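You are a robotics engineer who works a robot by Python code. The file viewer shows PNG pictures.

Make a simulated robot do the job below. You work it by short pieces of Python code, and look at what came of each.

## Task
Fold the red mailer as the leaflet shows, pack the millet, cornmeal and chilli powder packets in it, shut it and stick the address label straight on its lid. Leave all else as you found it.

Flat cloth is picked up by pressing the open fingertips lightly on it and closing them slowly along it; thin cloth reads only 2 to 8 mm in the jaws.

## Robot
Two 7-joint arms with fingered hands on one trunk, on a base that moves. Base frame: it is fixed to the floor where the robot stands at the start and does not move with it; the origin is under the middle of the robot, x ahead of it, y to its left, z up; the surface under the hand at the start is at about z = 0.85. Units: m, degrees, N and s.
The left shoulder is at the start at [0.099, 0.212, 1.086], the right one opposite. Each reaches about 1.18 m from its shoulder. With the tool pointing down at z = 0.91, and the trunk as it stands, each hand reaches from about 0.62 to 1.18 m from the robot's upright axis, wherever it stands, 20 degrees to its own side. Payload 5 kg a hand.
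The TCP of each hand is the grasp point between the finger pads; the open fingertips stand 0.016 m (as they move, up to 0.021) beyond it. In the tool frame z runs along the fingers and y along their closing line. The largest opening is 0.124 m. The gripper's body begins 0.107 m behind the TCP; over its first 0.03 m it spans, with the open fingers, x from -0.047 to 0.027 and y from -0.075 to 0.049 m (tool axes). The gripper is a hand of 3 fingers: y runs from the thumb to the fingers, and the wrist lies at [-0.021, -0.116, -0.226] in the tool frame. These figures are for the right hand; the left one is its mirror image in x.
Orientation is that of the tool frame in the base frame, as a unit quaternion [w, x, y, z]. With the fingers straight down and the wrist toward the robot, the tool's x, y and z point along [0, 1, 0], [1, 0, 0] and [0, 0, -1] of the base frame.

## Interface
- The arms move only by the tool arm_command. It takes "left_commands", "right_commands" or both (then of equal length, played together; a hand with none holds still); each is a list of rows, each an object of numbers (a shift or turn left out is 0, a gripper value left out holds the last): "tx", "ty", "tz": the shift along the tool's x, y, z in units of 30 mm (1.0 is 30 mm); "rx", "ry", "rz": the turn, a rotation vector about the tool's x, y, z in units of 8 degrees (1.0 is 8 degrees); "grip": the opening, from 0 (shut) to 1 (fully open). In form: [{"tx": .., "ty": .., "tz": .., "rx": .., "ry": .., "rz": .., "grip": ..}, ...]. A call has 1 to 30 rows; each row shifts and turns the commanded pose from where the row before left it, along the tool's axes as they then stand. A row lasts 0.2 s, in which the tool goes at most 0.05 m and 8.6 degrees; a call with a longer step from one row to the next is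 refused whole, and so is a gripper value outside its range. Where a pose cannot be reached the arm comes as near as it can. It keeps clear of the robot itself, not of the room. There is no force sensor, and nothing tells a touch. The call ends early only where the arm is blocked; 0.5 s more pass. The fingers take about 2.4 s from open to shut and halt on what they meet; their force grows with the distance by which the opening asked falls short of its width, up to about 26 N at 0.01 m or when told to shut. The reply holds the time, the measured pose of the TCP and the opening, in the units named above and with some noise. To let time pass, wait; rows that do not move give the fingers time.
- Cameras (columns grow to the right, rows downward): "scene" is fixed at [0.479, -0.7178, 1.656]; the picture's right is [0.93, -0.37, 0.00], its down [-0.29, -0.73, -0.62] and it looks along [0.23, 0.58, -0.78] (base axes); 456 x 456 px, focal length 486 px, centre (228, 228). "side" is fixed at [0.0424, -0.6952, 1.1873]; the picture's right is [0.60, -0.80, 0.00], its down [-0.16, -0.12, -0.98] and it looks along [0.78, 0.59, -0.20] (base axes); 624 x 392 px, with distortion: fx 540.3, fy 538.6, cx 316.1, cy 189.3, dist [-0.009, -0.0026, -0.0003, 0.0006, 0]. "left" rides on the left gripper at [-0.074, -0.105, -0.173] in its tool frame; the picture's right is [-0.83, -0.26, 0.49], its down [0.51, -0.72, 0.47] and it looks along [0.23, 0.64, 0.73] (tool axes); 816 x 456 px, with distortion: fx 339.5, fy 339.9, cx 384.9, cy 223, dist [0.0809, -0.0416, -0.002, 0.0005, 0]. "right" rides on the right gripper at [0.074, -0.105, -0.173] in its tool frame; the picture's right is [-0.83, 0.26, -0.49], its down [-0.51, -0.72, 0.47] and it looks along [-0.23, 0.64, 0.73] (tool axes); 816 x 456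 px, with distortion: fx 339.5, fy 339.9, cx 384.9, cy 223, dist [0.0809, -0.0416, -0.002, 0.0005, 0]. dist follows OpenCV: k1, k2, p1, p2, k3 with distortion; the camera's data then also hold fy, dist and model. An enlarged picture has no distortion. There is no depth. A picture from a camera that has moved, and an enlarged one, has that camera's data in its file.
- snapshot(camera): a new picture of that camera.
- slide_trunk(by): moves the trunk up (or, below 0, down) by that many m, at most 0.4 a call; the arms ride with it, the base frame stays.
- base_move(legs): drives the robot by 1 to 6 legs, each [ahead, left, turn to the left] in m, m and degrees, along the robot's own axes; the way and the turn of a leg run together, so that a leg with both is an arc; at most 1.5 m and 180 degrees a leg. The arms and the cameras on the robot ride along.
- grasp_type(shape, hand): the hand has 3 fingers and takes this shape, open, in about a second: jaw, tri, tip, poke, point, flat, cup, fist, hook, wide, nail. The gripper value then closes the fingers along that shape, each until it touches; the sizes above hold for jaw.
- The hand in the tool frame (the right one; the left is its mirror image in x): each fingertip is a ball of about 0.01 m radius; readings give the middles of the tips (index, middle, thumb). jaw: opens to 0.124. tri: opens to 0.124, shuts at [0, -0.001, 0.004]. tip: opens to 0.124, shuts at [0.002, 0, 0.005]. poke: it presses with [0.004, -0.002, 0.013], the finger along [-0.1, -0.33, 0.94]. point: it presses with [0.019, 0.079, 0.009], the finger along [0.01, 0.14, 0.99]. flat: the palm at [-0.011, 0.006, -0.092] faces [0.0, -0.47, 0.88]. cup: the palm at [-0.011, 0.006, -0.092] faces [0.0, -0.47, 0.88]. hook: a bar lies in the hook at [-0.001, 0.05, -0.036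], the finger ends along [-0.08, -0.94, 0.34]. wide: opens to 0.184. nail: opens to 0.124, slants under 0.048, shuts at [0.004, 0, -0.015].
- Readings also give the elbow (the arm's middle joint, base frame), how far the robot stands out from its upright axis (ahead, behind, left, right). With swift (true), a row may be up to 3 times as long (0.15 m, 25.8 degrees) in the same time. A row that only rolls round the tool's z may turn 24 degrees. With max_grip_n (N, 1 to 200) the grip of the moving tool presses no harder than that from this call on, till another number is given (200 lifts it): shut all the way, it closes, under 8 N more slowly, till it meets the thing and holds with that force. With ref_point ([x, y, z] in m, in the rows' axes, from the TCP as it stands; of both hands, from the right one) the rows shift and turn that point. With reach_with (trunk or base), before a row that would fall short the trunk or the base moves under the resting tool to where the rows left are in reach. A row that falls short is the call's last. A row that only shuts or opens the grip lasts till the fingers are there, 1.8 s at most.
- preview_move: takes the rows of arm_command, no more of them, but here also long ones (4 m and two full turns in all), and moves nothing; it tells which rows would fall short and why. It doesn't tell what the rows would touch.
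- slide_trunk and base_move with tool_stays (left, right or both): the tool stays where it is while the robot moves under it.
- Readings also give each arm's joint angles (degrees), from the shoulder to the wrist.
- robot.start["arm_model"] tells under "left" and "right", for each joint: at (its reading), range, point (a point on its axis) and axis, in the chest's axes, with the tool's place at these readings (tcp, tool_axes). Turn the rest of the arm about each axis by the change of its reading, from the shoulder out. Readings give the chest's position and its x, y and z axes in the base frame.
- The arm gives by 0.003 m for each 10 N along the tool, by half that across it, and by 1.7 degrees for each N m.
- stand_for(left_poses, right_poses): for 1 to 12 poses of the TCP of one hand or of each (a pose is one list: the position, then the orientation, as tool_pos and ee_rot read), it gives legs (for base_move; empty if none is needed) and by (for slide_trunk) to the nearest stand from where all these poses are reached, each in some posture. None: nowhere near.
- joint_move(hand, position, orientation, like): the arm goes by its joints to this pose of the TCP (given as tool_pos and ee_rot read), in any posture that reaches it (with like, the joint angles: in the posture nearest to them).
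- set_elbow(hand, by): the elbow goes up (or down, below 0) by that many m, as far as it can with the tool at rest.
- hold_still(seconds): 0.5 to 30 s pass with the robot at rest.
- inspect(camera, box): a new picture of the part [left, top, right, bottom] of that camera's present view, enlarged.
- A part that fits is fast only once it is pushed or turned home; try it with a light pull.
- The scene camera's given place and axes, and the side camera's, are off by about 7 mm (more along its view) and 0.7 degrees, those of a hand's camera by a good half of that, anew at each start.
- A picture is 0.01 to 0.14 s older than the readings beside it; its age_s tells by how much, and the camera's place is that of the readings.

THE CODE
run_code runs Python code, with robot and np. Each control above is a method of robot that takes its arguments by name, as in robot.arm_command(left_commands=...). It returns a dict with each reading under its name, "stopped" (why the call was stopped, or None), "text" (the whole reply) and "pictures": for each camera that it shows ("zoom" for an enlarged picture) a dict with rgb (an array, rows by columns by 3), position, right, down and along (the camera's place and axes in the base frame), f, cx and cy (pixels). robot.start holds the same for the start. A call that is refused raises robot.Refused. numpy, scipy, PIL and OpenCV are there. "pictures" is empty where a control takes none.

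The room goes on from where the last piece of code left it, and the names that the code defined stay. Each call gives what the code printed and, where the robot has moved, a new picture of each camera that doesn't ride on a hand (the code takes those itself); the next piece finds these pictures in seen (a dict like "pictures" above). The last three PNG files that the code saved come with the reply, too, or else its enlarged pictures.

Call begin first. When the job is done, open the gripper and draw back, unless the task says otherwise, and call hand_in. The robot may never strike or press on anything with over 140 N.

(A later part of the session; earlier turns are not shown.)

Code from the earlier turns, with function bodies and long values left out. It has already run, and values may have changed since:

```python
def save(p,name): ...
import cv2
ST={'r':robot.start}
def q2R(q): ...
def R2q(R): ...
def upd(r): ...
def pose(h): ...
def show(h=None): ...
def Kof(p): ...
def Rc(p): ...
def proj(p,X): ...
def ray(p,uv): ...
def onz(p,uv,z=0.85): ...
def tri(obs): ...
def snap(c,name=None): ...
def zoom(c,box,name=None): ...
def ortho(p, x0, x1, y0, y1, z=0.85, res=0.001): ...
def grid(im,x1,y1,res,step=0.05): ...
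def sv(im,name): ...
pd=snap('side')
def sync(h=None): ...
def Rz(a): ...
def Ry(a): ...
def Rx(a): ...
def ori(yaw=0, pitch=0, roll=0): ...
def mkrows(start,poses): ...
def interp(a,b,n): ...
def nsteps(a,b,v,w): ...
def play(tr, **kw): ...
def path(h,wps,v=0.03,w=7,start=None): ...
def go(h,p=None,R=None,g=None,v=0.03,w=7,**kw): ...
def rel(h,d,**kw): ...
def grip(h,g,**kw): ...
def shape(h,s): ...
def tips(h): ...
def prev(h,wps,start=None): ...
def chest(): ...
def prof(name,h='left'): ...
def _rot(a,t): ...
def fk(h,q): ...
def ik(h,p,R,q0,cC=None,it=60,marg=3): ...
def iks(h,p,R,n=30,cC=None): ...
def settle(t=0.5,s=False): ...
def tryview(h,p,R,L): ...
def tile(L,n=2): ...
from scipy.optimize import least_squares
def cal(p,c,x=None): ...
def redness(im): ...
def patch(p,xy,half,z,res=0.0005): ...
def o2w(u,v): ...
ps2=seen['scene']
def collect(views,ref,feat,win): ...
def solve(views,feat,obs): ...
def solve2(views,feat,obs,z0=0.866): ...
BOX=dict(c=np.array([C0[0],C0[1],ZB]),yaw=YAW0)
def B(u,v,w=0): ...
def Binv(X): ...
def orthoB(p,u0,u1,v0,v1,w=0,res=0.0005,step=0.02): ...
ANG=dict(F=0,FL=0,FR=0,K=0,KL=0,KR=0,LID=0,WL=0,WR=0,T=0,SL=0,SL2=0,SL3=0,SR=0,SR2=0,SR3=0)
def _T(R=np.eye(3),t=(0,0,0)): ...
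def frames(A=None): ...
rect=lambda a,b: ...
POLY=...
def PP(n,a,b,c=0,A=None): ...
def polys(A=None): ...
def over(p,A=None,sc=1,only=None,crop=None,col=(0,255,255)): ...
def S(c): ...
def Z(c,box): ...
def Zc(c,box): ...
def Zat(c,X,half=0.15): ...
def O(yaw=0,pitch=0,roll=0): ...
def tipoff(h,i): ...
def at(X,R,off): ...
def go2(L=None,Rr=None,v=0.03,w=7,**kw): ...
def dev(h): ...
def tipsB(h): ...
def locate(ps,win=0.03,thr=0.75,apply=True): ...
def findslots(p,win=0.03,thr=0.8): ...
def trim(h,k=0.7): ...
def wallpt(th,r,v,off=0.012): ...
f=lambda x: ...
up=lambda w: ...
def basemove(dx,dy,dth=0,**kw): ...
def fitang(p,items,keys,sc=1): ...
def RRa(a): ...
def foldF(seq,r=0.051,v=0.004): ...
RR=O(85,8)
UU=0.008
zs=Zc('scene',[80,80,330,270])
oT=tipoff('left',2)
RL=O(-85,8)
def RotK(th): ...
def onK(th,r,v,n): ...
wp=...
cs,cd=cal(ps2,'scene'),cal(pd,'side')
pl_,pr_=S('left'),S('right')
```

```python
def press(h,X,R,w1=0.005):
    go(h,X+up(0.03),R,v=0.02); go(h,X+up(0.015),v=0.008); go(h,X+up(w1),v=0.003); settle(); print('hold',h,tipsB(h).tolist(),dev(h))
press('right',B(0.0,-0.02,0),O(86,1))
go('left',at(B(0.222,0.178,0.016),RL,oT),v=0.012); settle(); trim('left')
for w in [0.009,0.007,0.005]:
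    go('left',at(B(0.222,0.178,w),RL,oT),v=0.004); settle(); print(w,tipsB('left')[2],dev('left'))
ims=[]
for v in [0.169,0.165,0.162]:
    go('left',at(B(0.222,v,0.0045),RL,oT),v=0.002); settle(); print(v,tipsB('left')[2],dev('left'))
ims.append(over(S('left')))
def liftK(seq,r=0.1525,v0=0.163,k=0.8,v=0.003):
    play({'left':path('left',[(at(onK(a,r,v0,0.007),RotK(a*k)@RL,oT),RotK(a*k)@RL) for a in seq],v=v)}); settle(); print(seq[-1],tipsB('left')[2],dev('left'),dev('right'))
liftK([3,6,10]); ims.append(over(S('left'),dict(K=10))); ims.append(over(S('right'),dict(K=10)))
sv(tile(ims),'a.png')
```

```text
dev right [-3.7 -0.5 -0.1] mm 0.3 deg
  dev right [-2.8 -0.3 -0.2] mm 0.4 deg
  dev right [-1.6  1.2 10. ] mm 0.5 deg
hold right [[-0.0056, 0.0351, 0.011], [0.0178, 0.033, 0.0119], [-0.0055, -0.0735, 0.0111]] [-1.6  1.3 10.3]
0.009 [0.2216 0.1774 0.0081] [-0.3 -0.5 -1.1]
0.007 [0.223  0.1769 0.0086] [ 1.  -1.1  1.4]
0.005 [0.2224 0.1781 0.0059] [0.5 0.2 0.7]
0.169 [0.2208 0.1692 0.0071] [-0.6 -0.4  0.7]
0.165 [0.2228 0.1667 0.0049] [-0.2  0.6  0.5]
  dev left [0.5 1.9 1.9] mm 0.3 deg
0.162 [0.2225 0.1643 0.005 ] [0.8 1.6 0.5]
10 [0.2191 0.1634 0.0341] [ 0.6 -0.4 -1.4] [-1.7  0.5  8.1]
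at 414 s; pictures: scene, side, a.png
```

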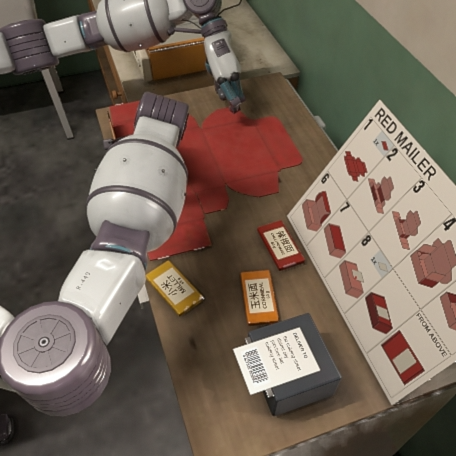

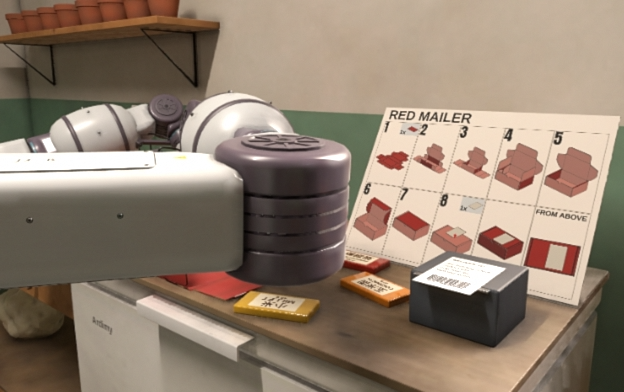

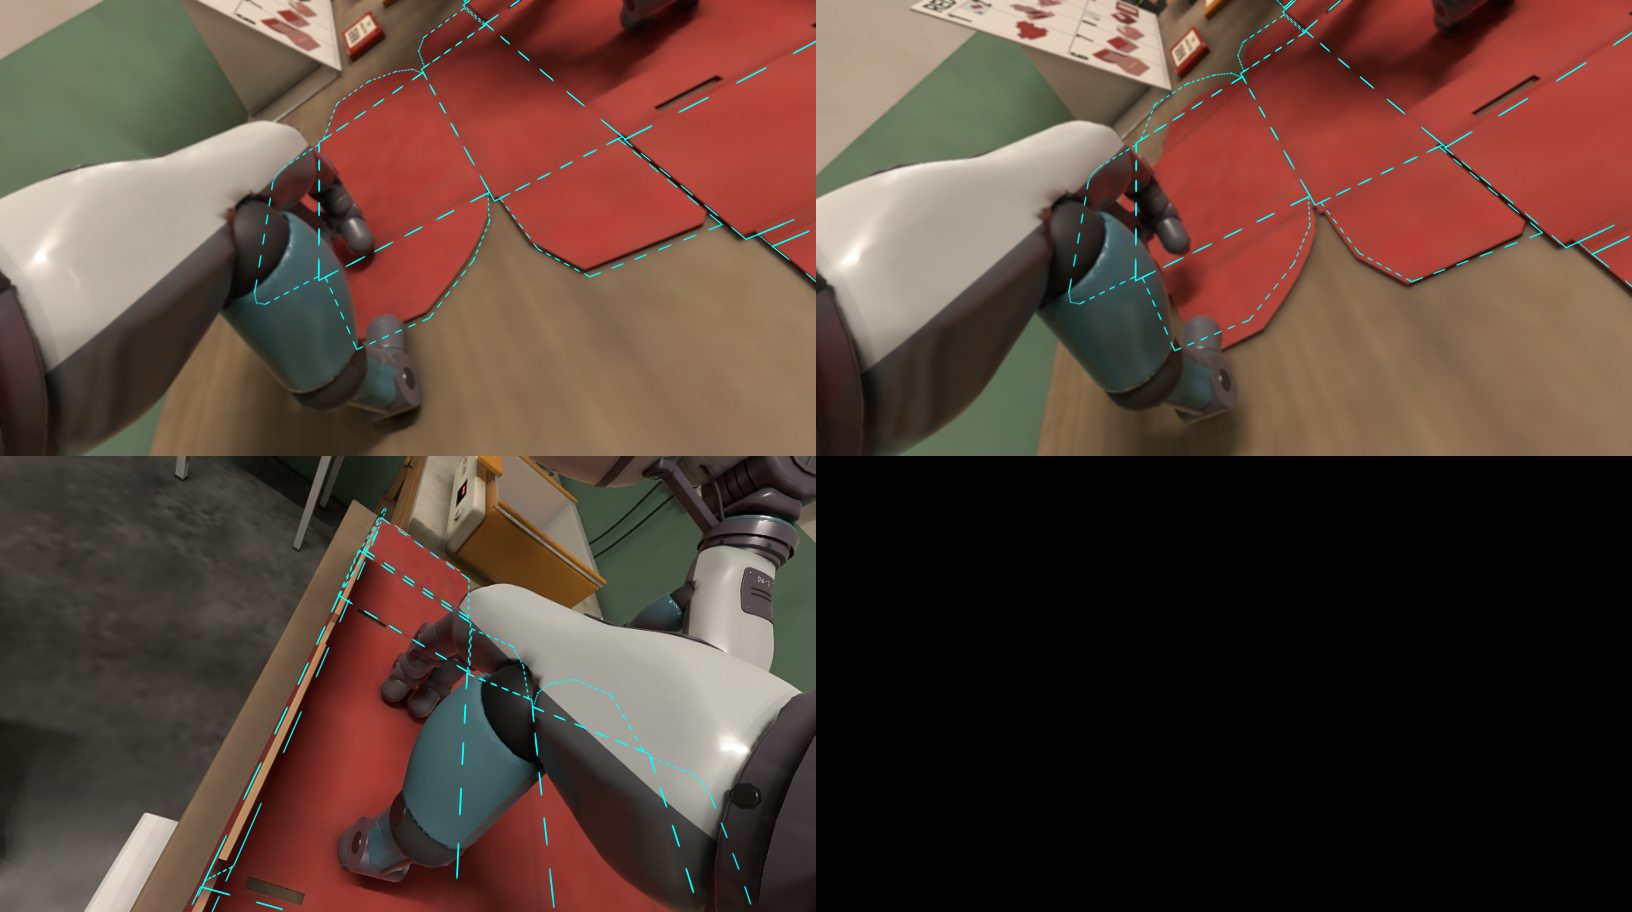

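```python
RL=O(-85,2)
go('left',at(B(0.222,0.178,0.05),RL,oT),RL); settle(); trim('left')
locate([S('left')],0.008); p0=S('left')
RL=O(-85,2)
go('left',at(B(0.222,0.178,0.014),RL,oT),RL,v=0.012); settle()
for w in [0.008,0.006,0.004,0.002]:
    go('left',at(B(0.222,0.178,w),RL,oT),v=0.004); settle(); print(w,tipsB('left')[[0,2]].tolist(),dev('left'))
sv(tile([over(p0),over(S('left'))]),'a.png')
```

```text
[(0, [-0.0015, -0.0045], 0.98)]
too few
0.008 [[0.2273, 0.1115, 0.0096], [0.2219, 0.1785, 0.0096]] [-0.4 -0.1 -0.5]
0.006 [[0.2272, 0.113, 0.0103], [0.222, 0.18, 0.01]] [-0.3  1.3  2.1]
  dev left [-0.3  1.2  3.7] mm 0.5 deg
0.004 [[0.2272, 0.1131, 0.0102], [0.2219, 0.18, 0.0096]] [-0.4  1.3  3.8]
  dev left [-0.5  1.7  5.7] mm 0.5 deg
0.002 [[0.2277, 0.1124, 0.0092], [0.2217, 0.1805, 0.0095]] [-0.5  1.8  5.7]
at 421 s; pictures: scene, side, a.png
```

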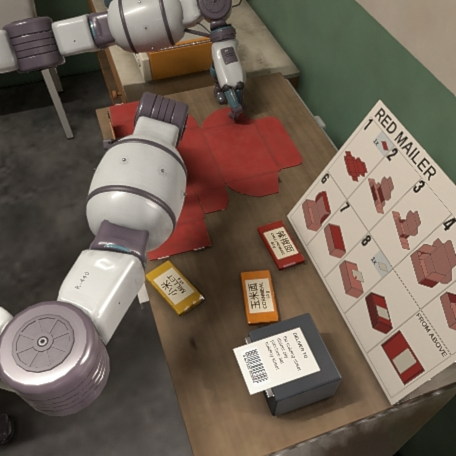

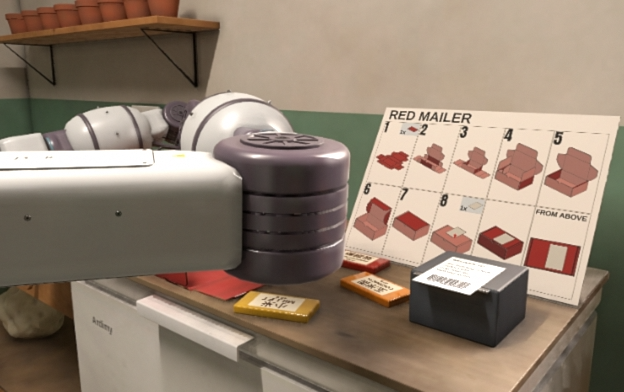

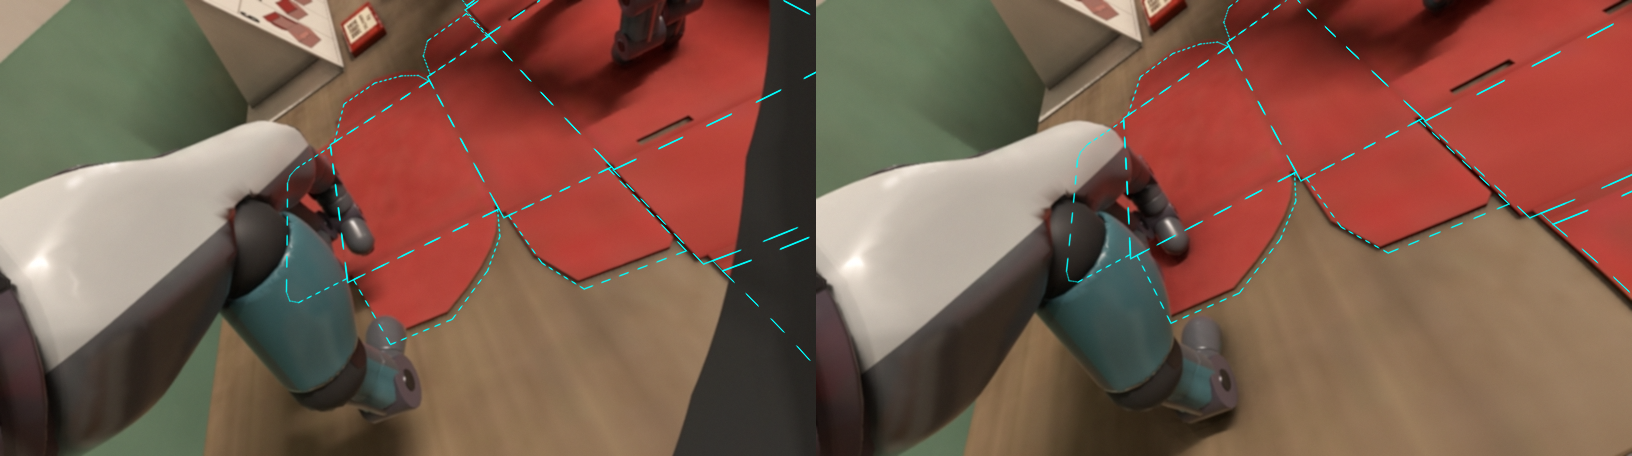

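```python
rel('left',[0,0,0.04],v=0.01); BOX['c']=B(-0.0015,-0.004)
oI=tipoff('left',0); RL=O(8,-6)
e0=np.array([0.2575,0.123]); nn=np.array([0.943,0.332])
def eP(d,w): q=e0+nn*d; return B(q[0],q[1],w)
wp=[(at(eP(0.022,0.06),RL,oI),RL),(at(eP(0.022,0.004),RL,oI),RL)]+[(at(onK(a,0.192,0.124,0.006),RotK(a*0.6)@RL,oI),RotK(a*0.6)@RL) for a in (10,25,40)]
t=prev('left',wp); print(t)
```

```text
every row is in reach
left fingertips at the last pose, as now bent (base frame): [[0.848, 0.201, 0.993], [0.799, 0.215, 1.021], [0.783, 0.196, 0.975]]
at 422 s; pictures: scene, side
```

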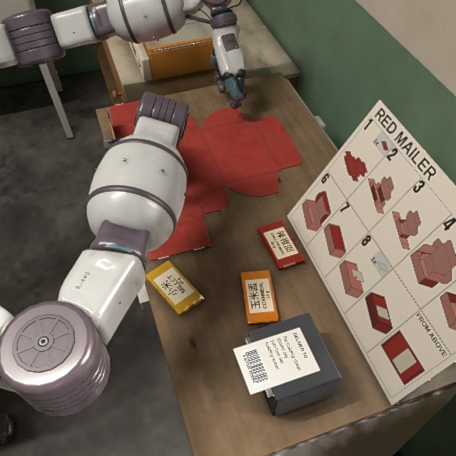

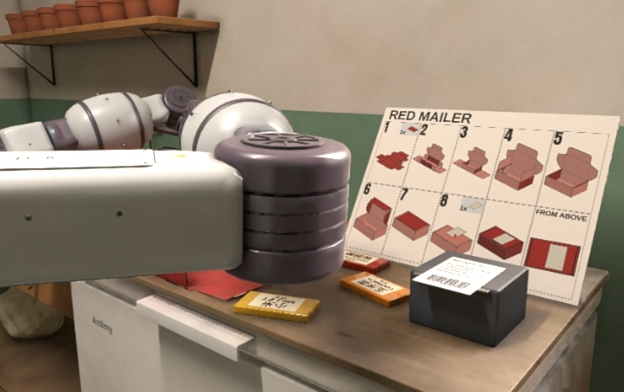

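```python
RL=O(0,-6)
go('left',at(eP(0.022,0.06),RL,oI),RL); settle(0.8); trim('left'); oI=tipoff('left',0)
go('left',at(eP(0.022,0.014),RL,oI),v=0.012); settle()
for w in [0.008,0.006,0.004]:
    go('left',at(eP(0.022,w),RL,oI),v=0.004); settle(); print(w,tipsB('left')[[0,2]].tolist(),dev('left'))
ims=[]
for d in [0.012,0.008,0.005,0.002]:
    go('left',at(eP(d,0.004),RL,oI),v=0.002); settle(); T=tipsB('left')[0]; print(d,round((T[:2]-e0)@nn,4),T,dev('left'))
    ims.append(over(Zc('left',[280,150,520,330])))
sv(tile(ims),'a.png'); sv(over(Zat('scene',eP(0,0),0.05),sc=2),'b.png')
```

```text
0.008 [[0.2762, 0.1302, 0.0092], [0.2092, 0.1299, 0.0179]] [-2.1  0.   1.3]
0.006 [[0.2772, 0.1301, 0.0081], [0.2103, 0.13, 0.0167]] [-1.   0.   2.2]
  dev left [ 0.5 -0.2  2.8] mm 0.2 deg
0.004 [[0.2785, 0.1301, 0.0068], [0.2116, 0.1299, 0.0152]] [ 0.3 -0.2  2.8]
  dev left [0.1 0.5 4.4] mm 0.3 deg
0.012 0.0127 [0.2695 0.1272 0.0072] [0.1 0.6 4.4]
  dev left [2.  0.7 3.5] mm 0.4 deg
0.008 0.0111 [0.268  0.1265 0.0065] [1.9 0.6 3.4]
  dev left [2.7 1.  5.8] mm 0.7 deg
0.005 0.0097 [0.267  0.1251 0.0078] [2.8 1.  5.7]
  dev left [1.8 2.8 3.6] mm 0.7 deg
0.002 0.0042 [0.2608 0.1264 0.0071] [1.8 2.8 3.6]
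at 436 s; pictures: scene, side, a.png, b.png
```

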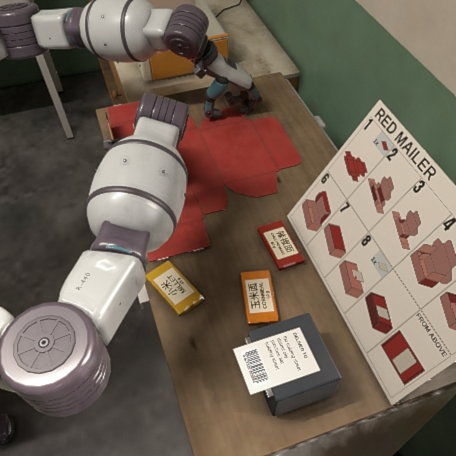

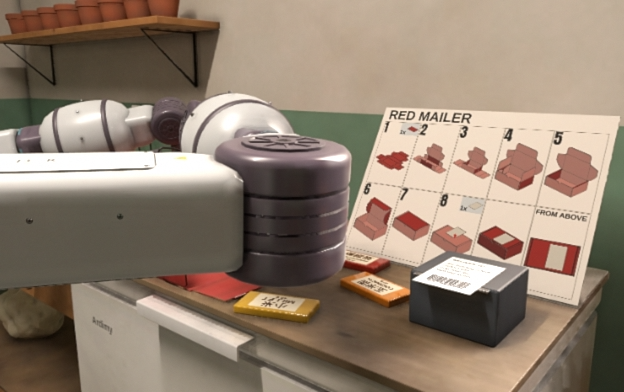

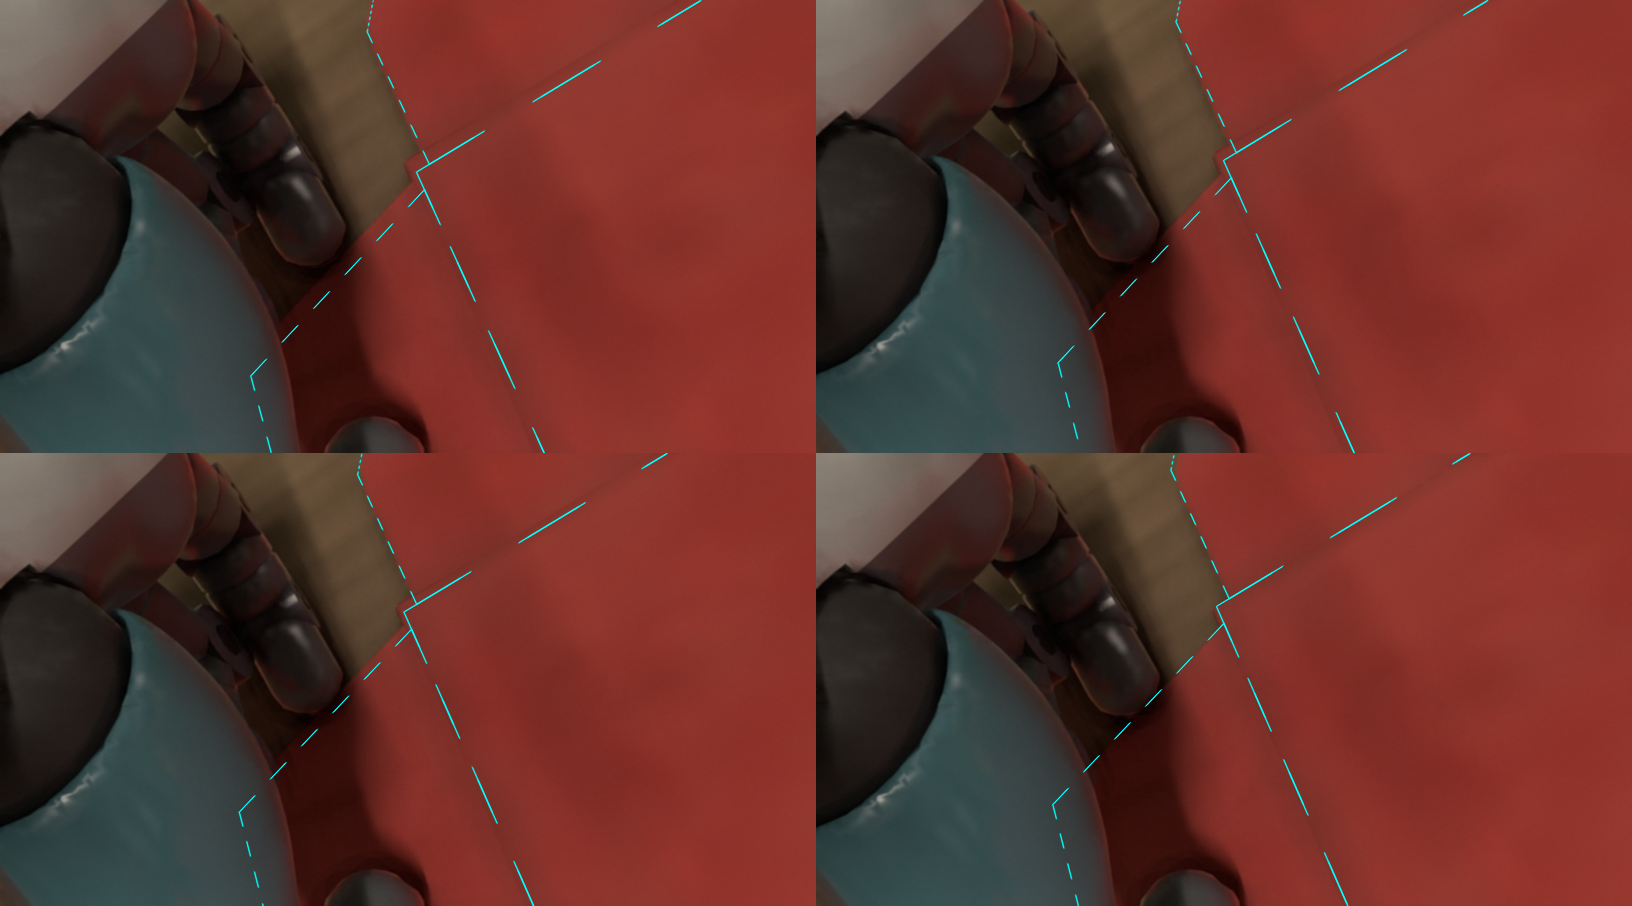

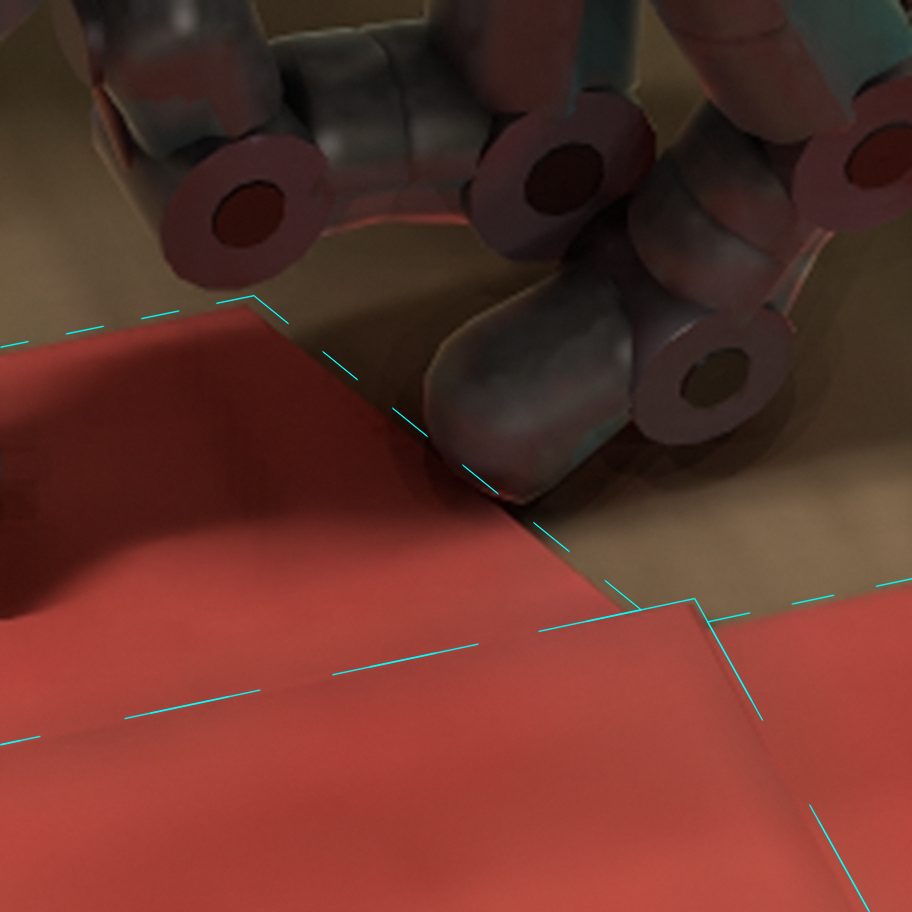

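```python
ims=[]
for d,w in [(0.002,0.011),(0.002,0.017),(0.001,0.026)]:
    go('left',at(eP(d,w),RL,oI),v=0.002); settle(); T=tipsB('left')[0]; print(d,round((T[:2]-e0)@nn,4),T,dev('left'))
    ims.append(over(Zat('scene',eP(0,0),0.07)))
sv(tile(ims,3),'a.png')
```

```text
dev left [ 0.6  3.2 -1. ] mm 0.4 deg
0.002 0.0033 [0.2598 0.1263 0.0084] [ 0.6  3.2 -1. ]
  dev left [1.5 2.8 0.6] mm 0.4 deg
0.002 0.0046 [0.2612 0.1262 0.0164] [1.5 2.8 0.7]
  dev left [ 0.2  3.1 -0.3] mm 0.6 deg
0.001 0.0012 [0.2576 0.1263 0.0244] [-0.6  3.8  0.1]
at 441 s; pictures: scene, side, a.png
```

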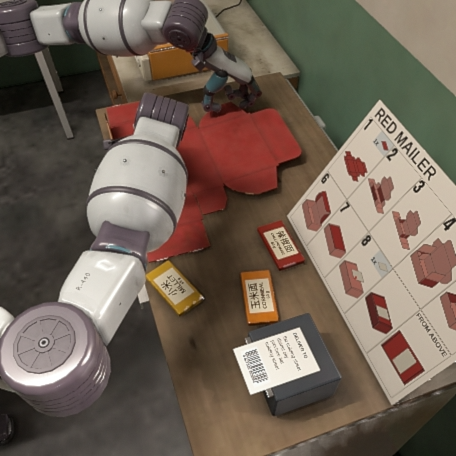

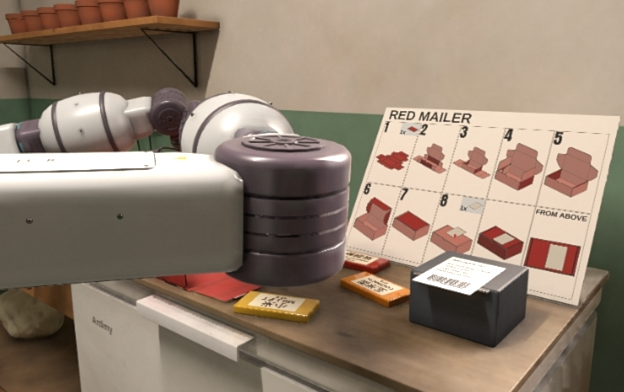

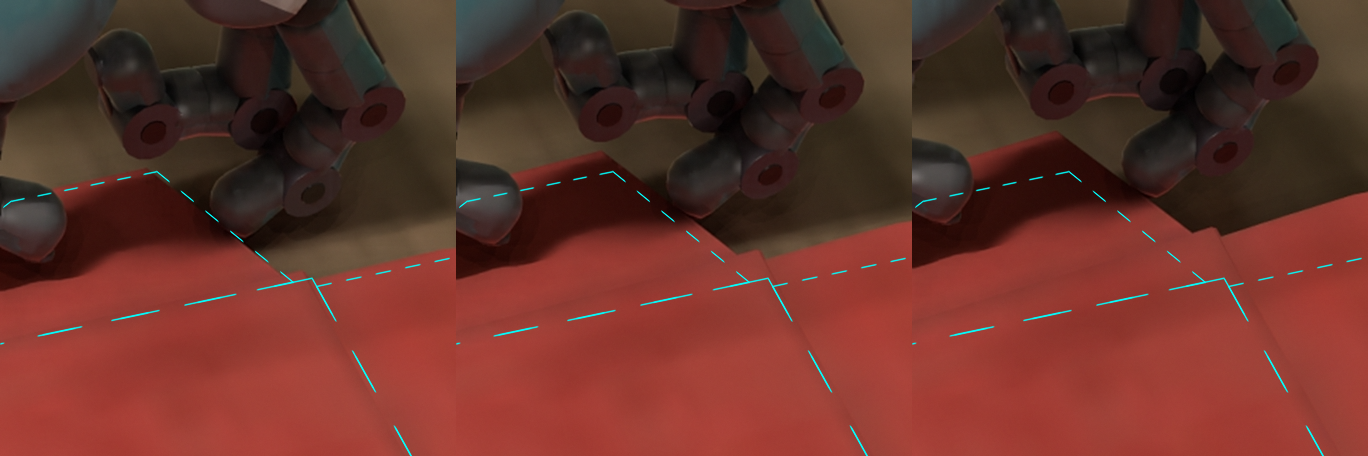

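```python
def liftK(seq,v=0.003):
    wp=[]
    for a in seq:
        R=RotK((a-6)*0.75)@RL; wp.append((at(onK(a,0.1906-0.0001*(a-6),0.1233,0.006),R,oI),R))
    play({'left':path('left',wp,v=v)}); settle(); print(seq[-1],tipsB('left')[0],dev('left'),dev('right'))
liftK([9,12,15,18,21,25])
zs=Zc('scene',[150,50,350,250]); sv(over(zs,dict(K=25),sc=2),'a.png'); sv(over(S('left'),dict(K=25)),'b.png')
```

```text
dev left [0.7 1.5 2. ] mm 0.6 deg
25 [0.2384 0.1243 0.085 ] [0.7 1.5 2.1] [-2.8  1.9  8. ]
at 446 s; pictures: scene, side, a.png, b.png
```

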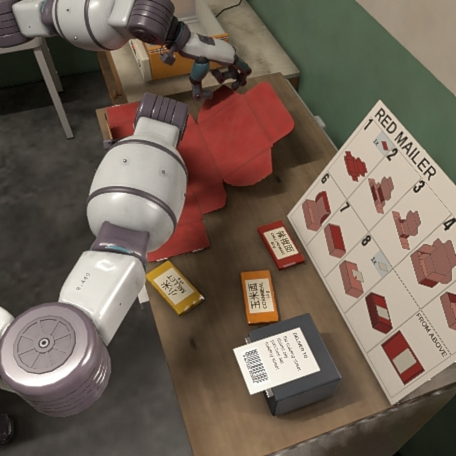

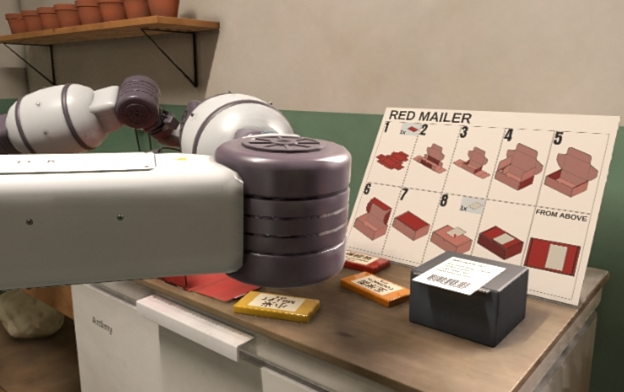

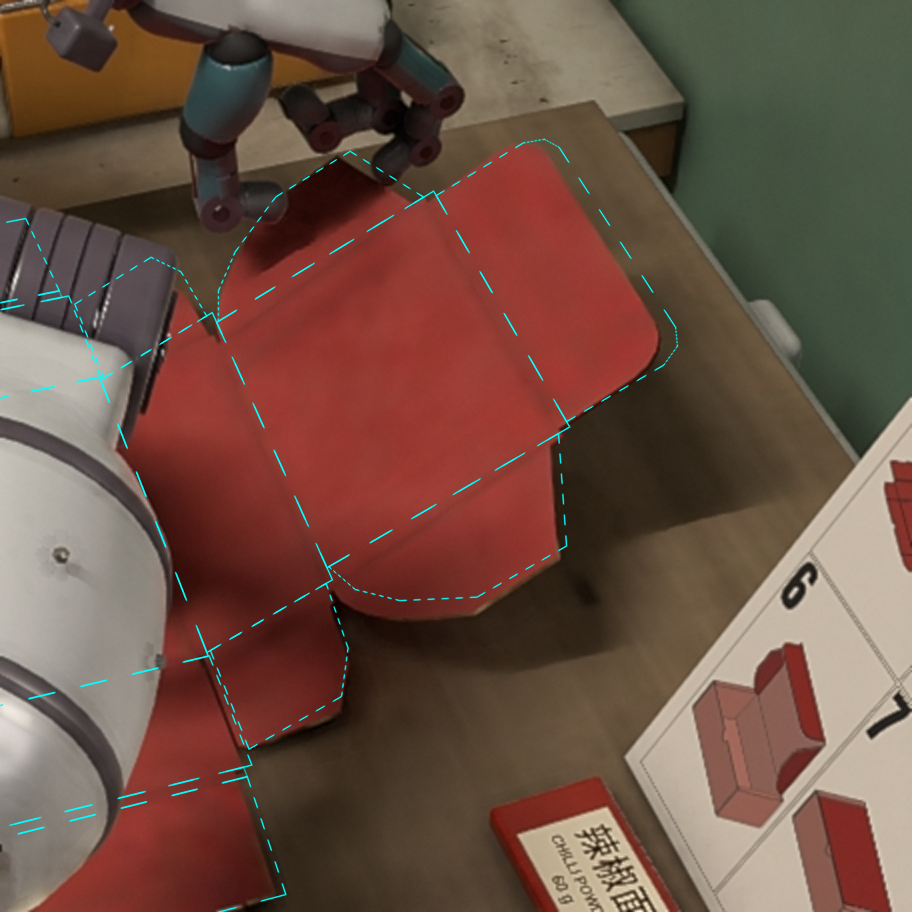

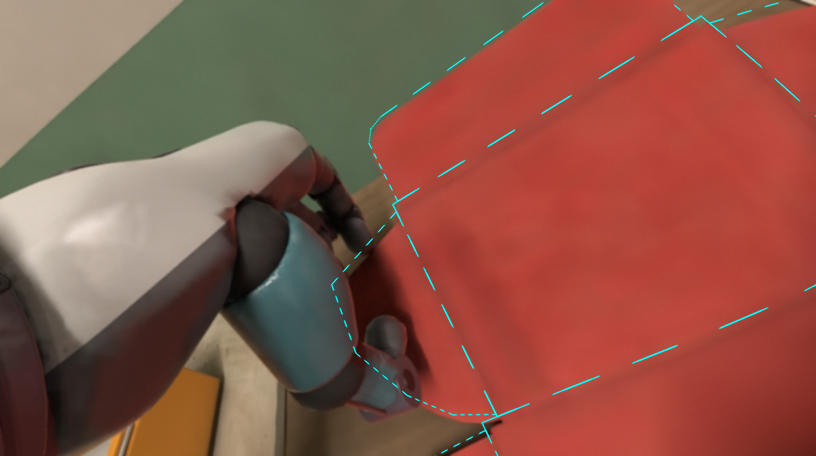

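```python
def fitall(obsl,keys,box=True,sb=0.01,apply=False):
    # obsl: list of (pic, sc, [(panel,a,b,uv),...])
    c0,y0=BOX['c'].copy(),BOX['yaw']
    def f(x):
        A=dict(zip(keys,x[3:])); BOX['c']=c0+np.array([x[0],x[1],0]); BOX['yaw']=y0+x[2]
        F=frames(A); out=[]
        for p,sc,items in obsl:
            for it in items:
                n,a,b,uv=it[:4]; c=it[4] if len(it)>4 else 0
                X=(F[n]@np.array([a,b,c,1.]))[:3]; d=np.linalg.norm(X-p['position'])
                out.append((proj(p,X)[0]-((np.array(uv)+0.5)/sc-0.5))*d/p['f']*1000)
        s=sb if box else 1e-5
        out.append(np.array([x[0]/s,x[1]/s,x[2]/(s*400)])); return np.concatenate(out)
    s=least_squares(f,np.r_[0,0,0,[ANG[k]+0.5 for k in keys]],x_scale=np.r_[0.001,0.001,1,np.ones(len(keys))]); x=s.x; f(x)
    print({k:round(float(v),1) for k,v in zip(keys,x[3:])},'box',x[:3].round(4),'res mm',s.fun[:-3].round(1))
    if apply: ANG.update({k:float(v) for k,v in zip(keys,x[3:])})
    else: BOX['c'],BOX['yaw']=c0,y0
ANG['K']=25
fitall([(zs,2,[('KR',0.0655,0.052,(341,713)),('WR',0.0625,0.058,(478,612)),('WR',0.0625,0.105,(560,557)),('WL',0.0625,-0.105,(338,156)),('SR3',0.07,0.063,(280,897)),('LID',0.133,-0.096,(563,425)),('LID',0,0.096,(219,338)),('LID',0,-0.096,(335,592))])],['K','LID'])
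```

```text
{'K': 14.3, 'LID': 17.4} box [-0.0034 -0.0027  0.3061] res mm [ 1.6 -0.4 -1.4 -1.  -0.2 -2.1  1.8  0.6  1.3  1.2 -1.7  2.   0.3  2.5 -1.7 -2.1]
at 446 s; pictures: none, as the robot has not moved
```

```python
wp=[]
for a in [20,15,11,8]:
    R=RotK((a-6)*0.75)@RL; wp.append((at(onK(a,0.1906-0.0001*(a-6),0.1233,0.006),R,oI),R))
play({'left':path('left',wp,v=0.005)}); 
rel('left',[0.018,0.012,0],v=0.005); rel('left',[0,0.02,0.10],v=0.02); settle()
rel('right',[0,0,0.02],v=0.006); rel('right',[0,0,0.10]); go('right',[0.52,-0.16,1.03],ori(45,10)); settle()
locate([S('right'),S('left')],0.01)
ANG['K']=5;ANG['LID']=8
zs=Zc('scene',[130,60,350,280]); sv(over(zs,sc=2),'a.png'); zd=Zc('side',[130,160,370,310]); sv(over(zd,sc=2),'b.png'); pr_=S('right'); sv(over(pr_),'c.png')
```

```text
dev right [-3.   0.9 -1.4] mm 0.4 deg
[(0, [-0.0035, -0.001], 0.85), (2, [-0.0035, -0.0015], 0.92)]
shift [-0.0035 -0.0012 -0.    ] res 0.0003
{'c': array([0.6246, 0.0904, 0.8659]), 'yaw': np.float64(-3.724998889806428)}
at 458 s; pictures: scene, side, a.png, b.png, c.png
```

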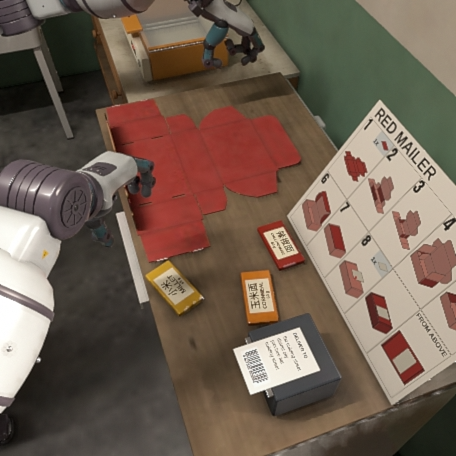

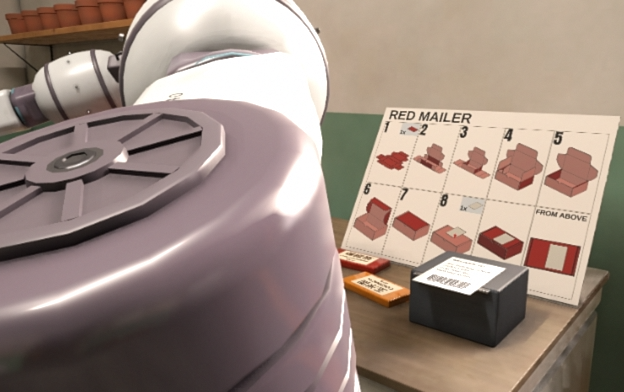

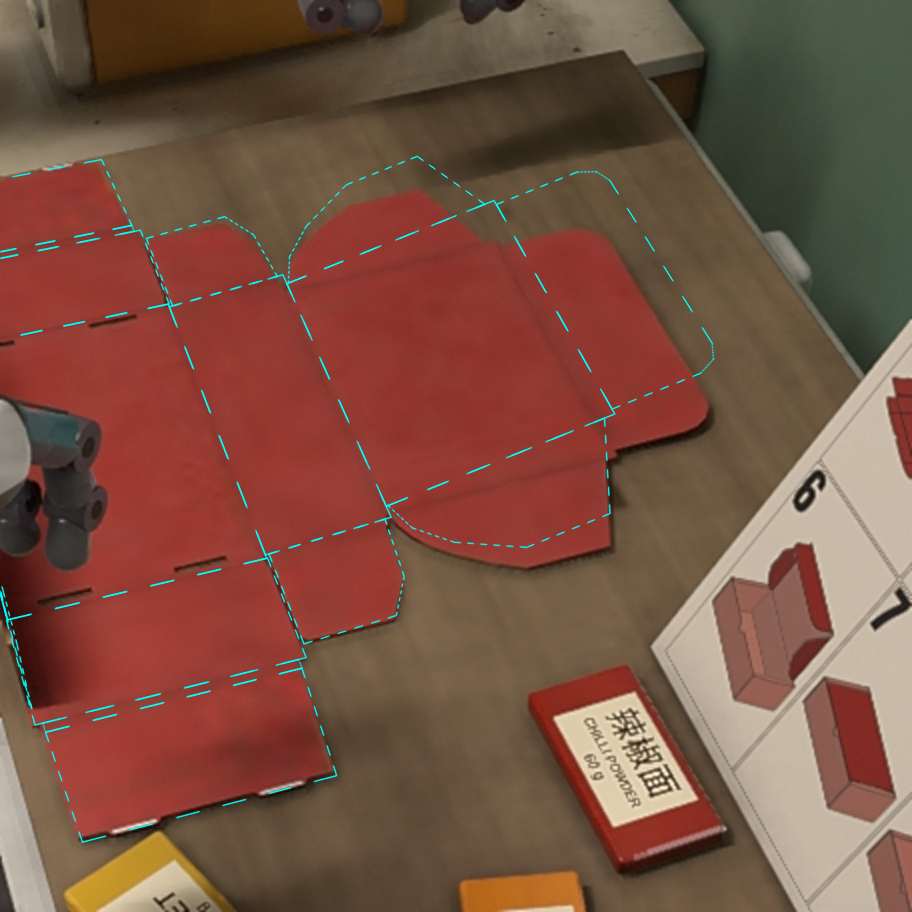

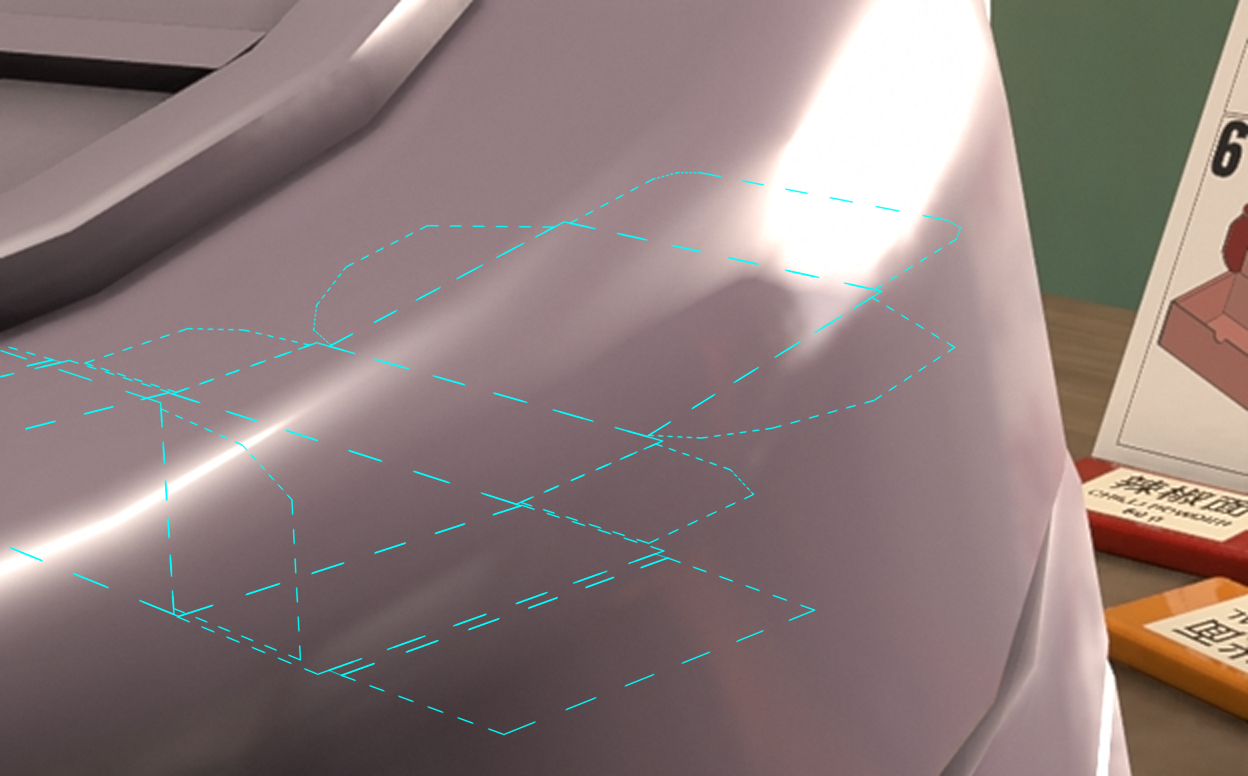

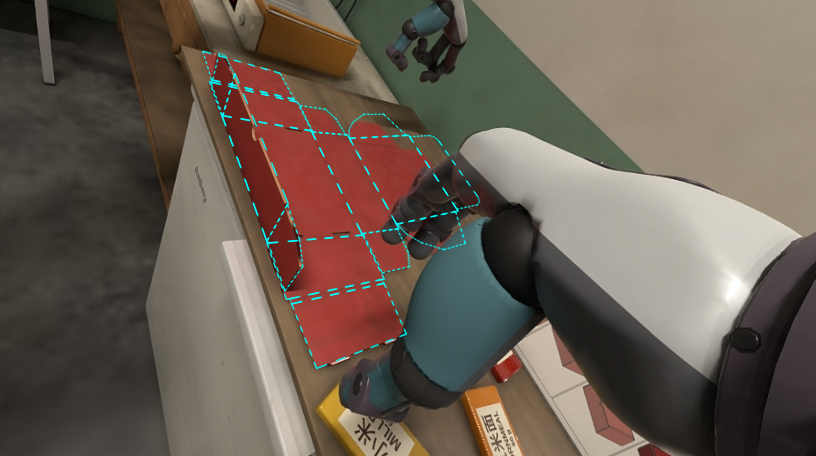

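```python
ANG['K']=0;ANG['LID']=1
def handsph(h,sh,g=1.0):
    # left-hand coordinates, mirrored for right; returns N x 4 and labels
    I=lambda a,b,c:np.array([np.interp(g,[0,0.4,1],[a[i],b[i],c[i]]) for i in range(3)])
    tb=(-0.018,-0.0375,-0.1225); iM=(-0.017,0.035,-0.10); mM=(0.016,0.04,-0.10)
    th=[tb,I((-0.01,-0.036,-0.0615),(-0.01,-0.055,-0.064),(-0.01,-0.055,-0.064)),I((-0.004,-0.0235,-0.021),(-0.004,-0.0485,-0.0215),(-0.004,-0.067,-0.023)),I((0,-0.01,0.004),(0,-0.035,0.004),(0,-0.072,0.002))]
    ix=[iM,I((-0.012,0.022,-0.043),(-0.012,0.048,-0.0435),(-0.013,0.053,-0.0445)),I((-0.009,0.012,-0.0125),(-0.009,0.0415,-0.013),(-0.01,0.063,-0.015)),I((-0.008,0.01,0.005),(-0.008,0.035,0.005),(-0.009,0.071,0.004))]
    md=[mM,I((0.016,0.041,-0.04),(0.016,0.0615,-0.044),(0.016,0.075,-0.0535)),I((0.016,0.0235,-0.0085),(0.016,0.05,-0.01),(0.016,0.0785,-0.0185)),I((0.016,0.01,0.005),(0.016,0.035,0.005),(0.016,0.071,0.005))]
    curl=[mM,(0.014,0.038,-0.04),(0.013,0.003,-0.04),(0.013,-0.004,-0.057)]
    if sh=='tip': md=curl; ix[3]=ix[3]+[0.006,0,0]; ix[2]=ix[2]+[0.005,0,0]
    if sh=='poke':
        md=curl; ix=[iM,(-0.01,0.02,-0.043),(-0.006,0.008,-0.0125),(-0.004,0.0015,0.004)]; th=[tb,(-0.025,-0.045,-0.063),(-0.018,-0.028,-0.035),(-0.008,-0.004,-0.05)]
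    if sh=='point':
        ix=[iM,(-0.018,0.063,-0.0505),(-0.019,0.074,-0.02),(-0.019,0.078,0)]; th=[tb,(-0.022,-0.0185,-0.0675),(-0.024,0.019,-0.041),(-0.024,0.038,-0.033)]; md=[mM,(0.014,0.03,-0.04),(0.014,0,-0.042),(0.014,-0.009,-0.067)]
    if sh=='nail':
        md=curl; ix=[iM,(-0.01,0.065,-0.0515),(-0.006,0.052,-0.023),(-0.003,0.033,-0.015)]; th=[tb,(-0.01,-0.057,-0.066),(-0.005,-0.0625,-0.027),(-0.003,-0.034,-0.015)]
    if sh=='flat':
        ix=[iM,(-0.017,0.08,-0.064),(-0.016,0.101,-0.042),(-0.016,0.116,-0.027)]; md=[mM,(0.016,0.088,-0.062),(0.015,0.112,-0.04),(0.015,0.129,-0.022)]; th=[tb,(-0.035,0.012,-0.094),(-0.046,0.047,-0.072),(-0.052,0.068,-0.057)]
    out=[];lab=[]
    def cap(a,b,r0,r1,name):
        a,b=np.array(a,float),np.array(b,float); n=max(2,int(np.linalg.norm(b-a)/0.008)+1)
        for t in np.linspace(0,1,n): out.append(np.r_[a+(b-a)*t,r0+(r1-r0)*t]); lab.append(name)
    for nm,f,rs in [('ix',ix,(0.012,0.013,0.0115,0.009)),('md',md,(0.012,0.013,0.0115,0.009)),('th',th,(0.02,0.016,0.013,0.009))]:
        for k in range(3): cap(f[k],f[k+1],rs[k],rs[k+1] if k<2 else 0.0105,nm+str(k))
        out[-1][3]=0.009; lab[-1]=nm+'T'; out[-2][3]=0.009
    cap((-0.01,0.022,-0.108),(0.0,-0.05,-0.145),0.018,0.026,'palm'); cap((0.022,0.022,-0.108),(0.022,-0.05,-0.145),0.018,0.026,'palm')
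    cap((0.018,-0.075,-0.172),(0.021,-0.116,-0.226),0.04,0.04,'wrist')
    cap((-0.074,-0.105,-0.178),(-0.02,-0.11,-0.21),0.022,0.012,'cam')
    out=np.array(out)
    if h=='right': out[:,0]*=-1
    return out,lab
def hand_w(h,p,R,sh,g=1.0):
    s,l=handsph(h,sh,g); return np.c_[np.array(p)+s[:,:3]@R.T,s[:,3]],l
def arm_w(h,q,cC=None):
    c,C=cC or chest(); _,_,pts,axs=fk(h,q); pts=c+pts@C.T; axs=axs@C.T
    a=-axs[4] if (pts[5]-pts[4])@axs[4]<0 else axs[4]; e=pts[4]+a*((pts[5]-pts[4])@a); out=[];lab=[]
    def cap(p,q_,r0,r1,nm):
        for t in np.linspace(0,1,max(2,int(np.linalg.norm(q_-p)/0.02))): out.append(np.r_[p+(q_-p)*t,r0+(r1-r0)*t]); lab.append(nm)
    cap(pts[2],pts[3],0.075,0.075,'upper'); cap(pts[3],pts[3]+0.01*a,0.09,0.09,'elbow'); cap(pts[3],pts[4],0.06,0.06,'fore0'); cap(e-0.25*a,e-0.19*a,0.085,0.085,'bulge'); cap(e-0.15*a,e,0.055,0.05,'fore2'); cap(pts[5]-0.02*axs[5],pts[5]+0.02*axs[5],0.056,0.056,'J6'); cap(pts[5],pts[6],0.045,0.04,'J7')
    return np.array(out),lab
def d_panel(Sp,F,P):
    L=(Sp[:,:3]-F[:3,3])@F[:3,:3]; xy=L[:,:2]; n=len(P); dm=np.full(len(L),9.); sg=[]
    for i in range(n):
        a,b=P[i],P[(i+1)%n]; t=np.clip((xy-a)@(b-a)/((b-a)@(b-a)),0,1); dm=np.minimum(dm,np.linalg.norm(xy-a-t[:,None]*(b-a),axis=1)); sg.append((b-a)[0]*(xy[:,1]-a[1])-(b-a)[1]*(xy[:,0]-a[0]))
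    sg=np.array(sg); ins=(sg>=0).all(0)|(sg<=0).all(0); dm[ins]=0
    return np.hypot(dm,L[:,2]+0.0015)-0.0015-Sp[:,3]
def d_box(Sp,lo,hi):
    d=np.maximum(np.maximum(np.array(lo)-Sp[:,:3],Sp[:,:3]-np.array(hi)),0); return np.linalg.norm(d,axis=1)-Sp[:,3]
LEAF=_T(np.array([[0.518,-0.044,-0.854],[-0.023,-0.999,0.038],[0.855,0,0.518]]),(0.8486,-0.1534,0.8677))
OBS={'table':((0.528,-0.58,0),(1.07,0.355,0.863)),'handle':((0.50,-0.32,0.80),(0.54,0.02,0.85)),'wall':((1.06,-2,0),(2,2,3)),'bench':((0.6,0.38,0),(1.1,1.5,0.82)),'hatch':((0.68,0.49,0.8),(0.99,0.85,0.91)),'disp':((0.62,-0.53,0.86),(0.77,-0.385,0.935))}
def clear(Sp,lab,F=None,lim=0.012,skip=()):
    F=F or frames(); res={}
    ds={n:d_panel(Sp,F[n],POLY[n]) for n in POLY}
    for n,(lo,hi) in OBS.items(): ds[n]=d_box(Sp,lo,hi)
    ds['leaflet']=d_panel(Sp,LEAF,np.array([(0,0),(0.30,0),(0.30,0.42),(0,0.42)]))
    for n,d in ds.items():
        i=int(np.argmin(d))
        if d[i]<lim and n not in skip: res[n]=(lab[i],round(float(d[i])*1000))
    return res
def pair(A,la,Bb,lb):
    D=np.linalg.norm(A[:,None,:3]-Bb[None,:,:3],axis=2)-A[:,None,3]-Bb[None,:,3]; i,j=np.unravel_index(np.argmin(D),D.shape); return la[i],lb[j],round(float(D[i,j])*1000)
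def body(h,p,R,sh,g=1.0,q0=None,cC=None):
    q,ok=ik(h,p,R,ST['r'][h+'_joint angles'] if q0 is None else q0,cC); a,la=hand_w(h,p,R,sh,g); b,lb=arm_w(h,q,cC); return np.vstack([a,b]),la+lb,q,ok
def drawsph(im,p,Sp,sc=1,col=(255,255,0)):
    for s in Sp:
        Xc=Rc(p)@(s[:3]-p['position'])
        if Xc[2]<0.03 or np.hypot(Xc[0],Xc[1])>1.5*Xc[2]: continue
        uv=proj(p,s[:3])[0]*sc; cv2.circle(im,(int(uv[0]),int(uv[1])),int(s[3]*p['f']/Xc[2]*sc),col,1)
    return im
go('left',[0.70,0.30,1.05],ori(-50,5)); settle()
pz=S('scene'); im=over(pz,sc=2); pr_=S('right'); im2=over(pr_)
for h,sh,g in [('left','nail',0.4),('right','jaw',0.7)]:
    Sp,l,q,ok=body(h,*pose(h),sh,g); drawsph(im,pz,Sp,2)
    if h=='left': drawsph(im2,pr_,Sp)
sv(im,'a.png'); sv(im2,'b.png')
```

```text
at 460 s; pictures: scene, side, a.png, b.png
```

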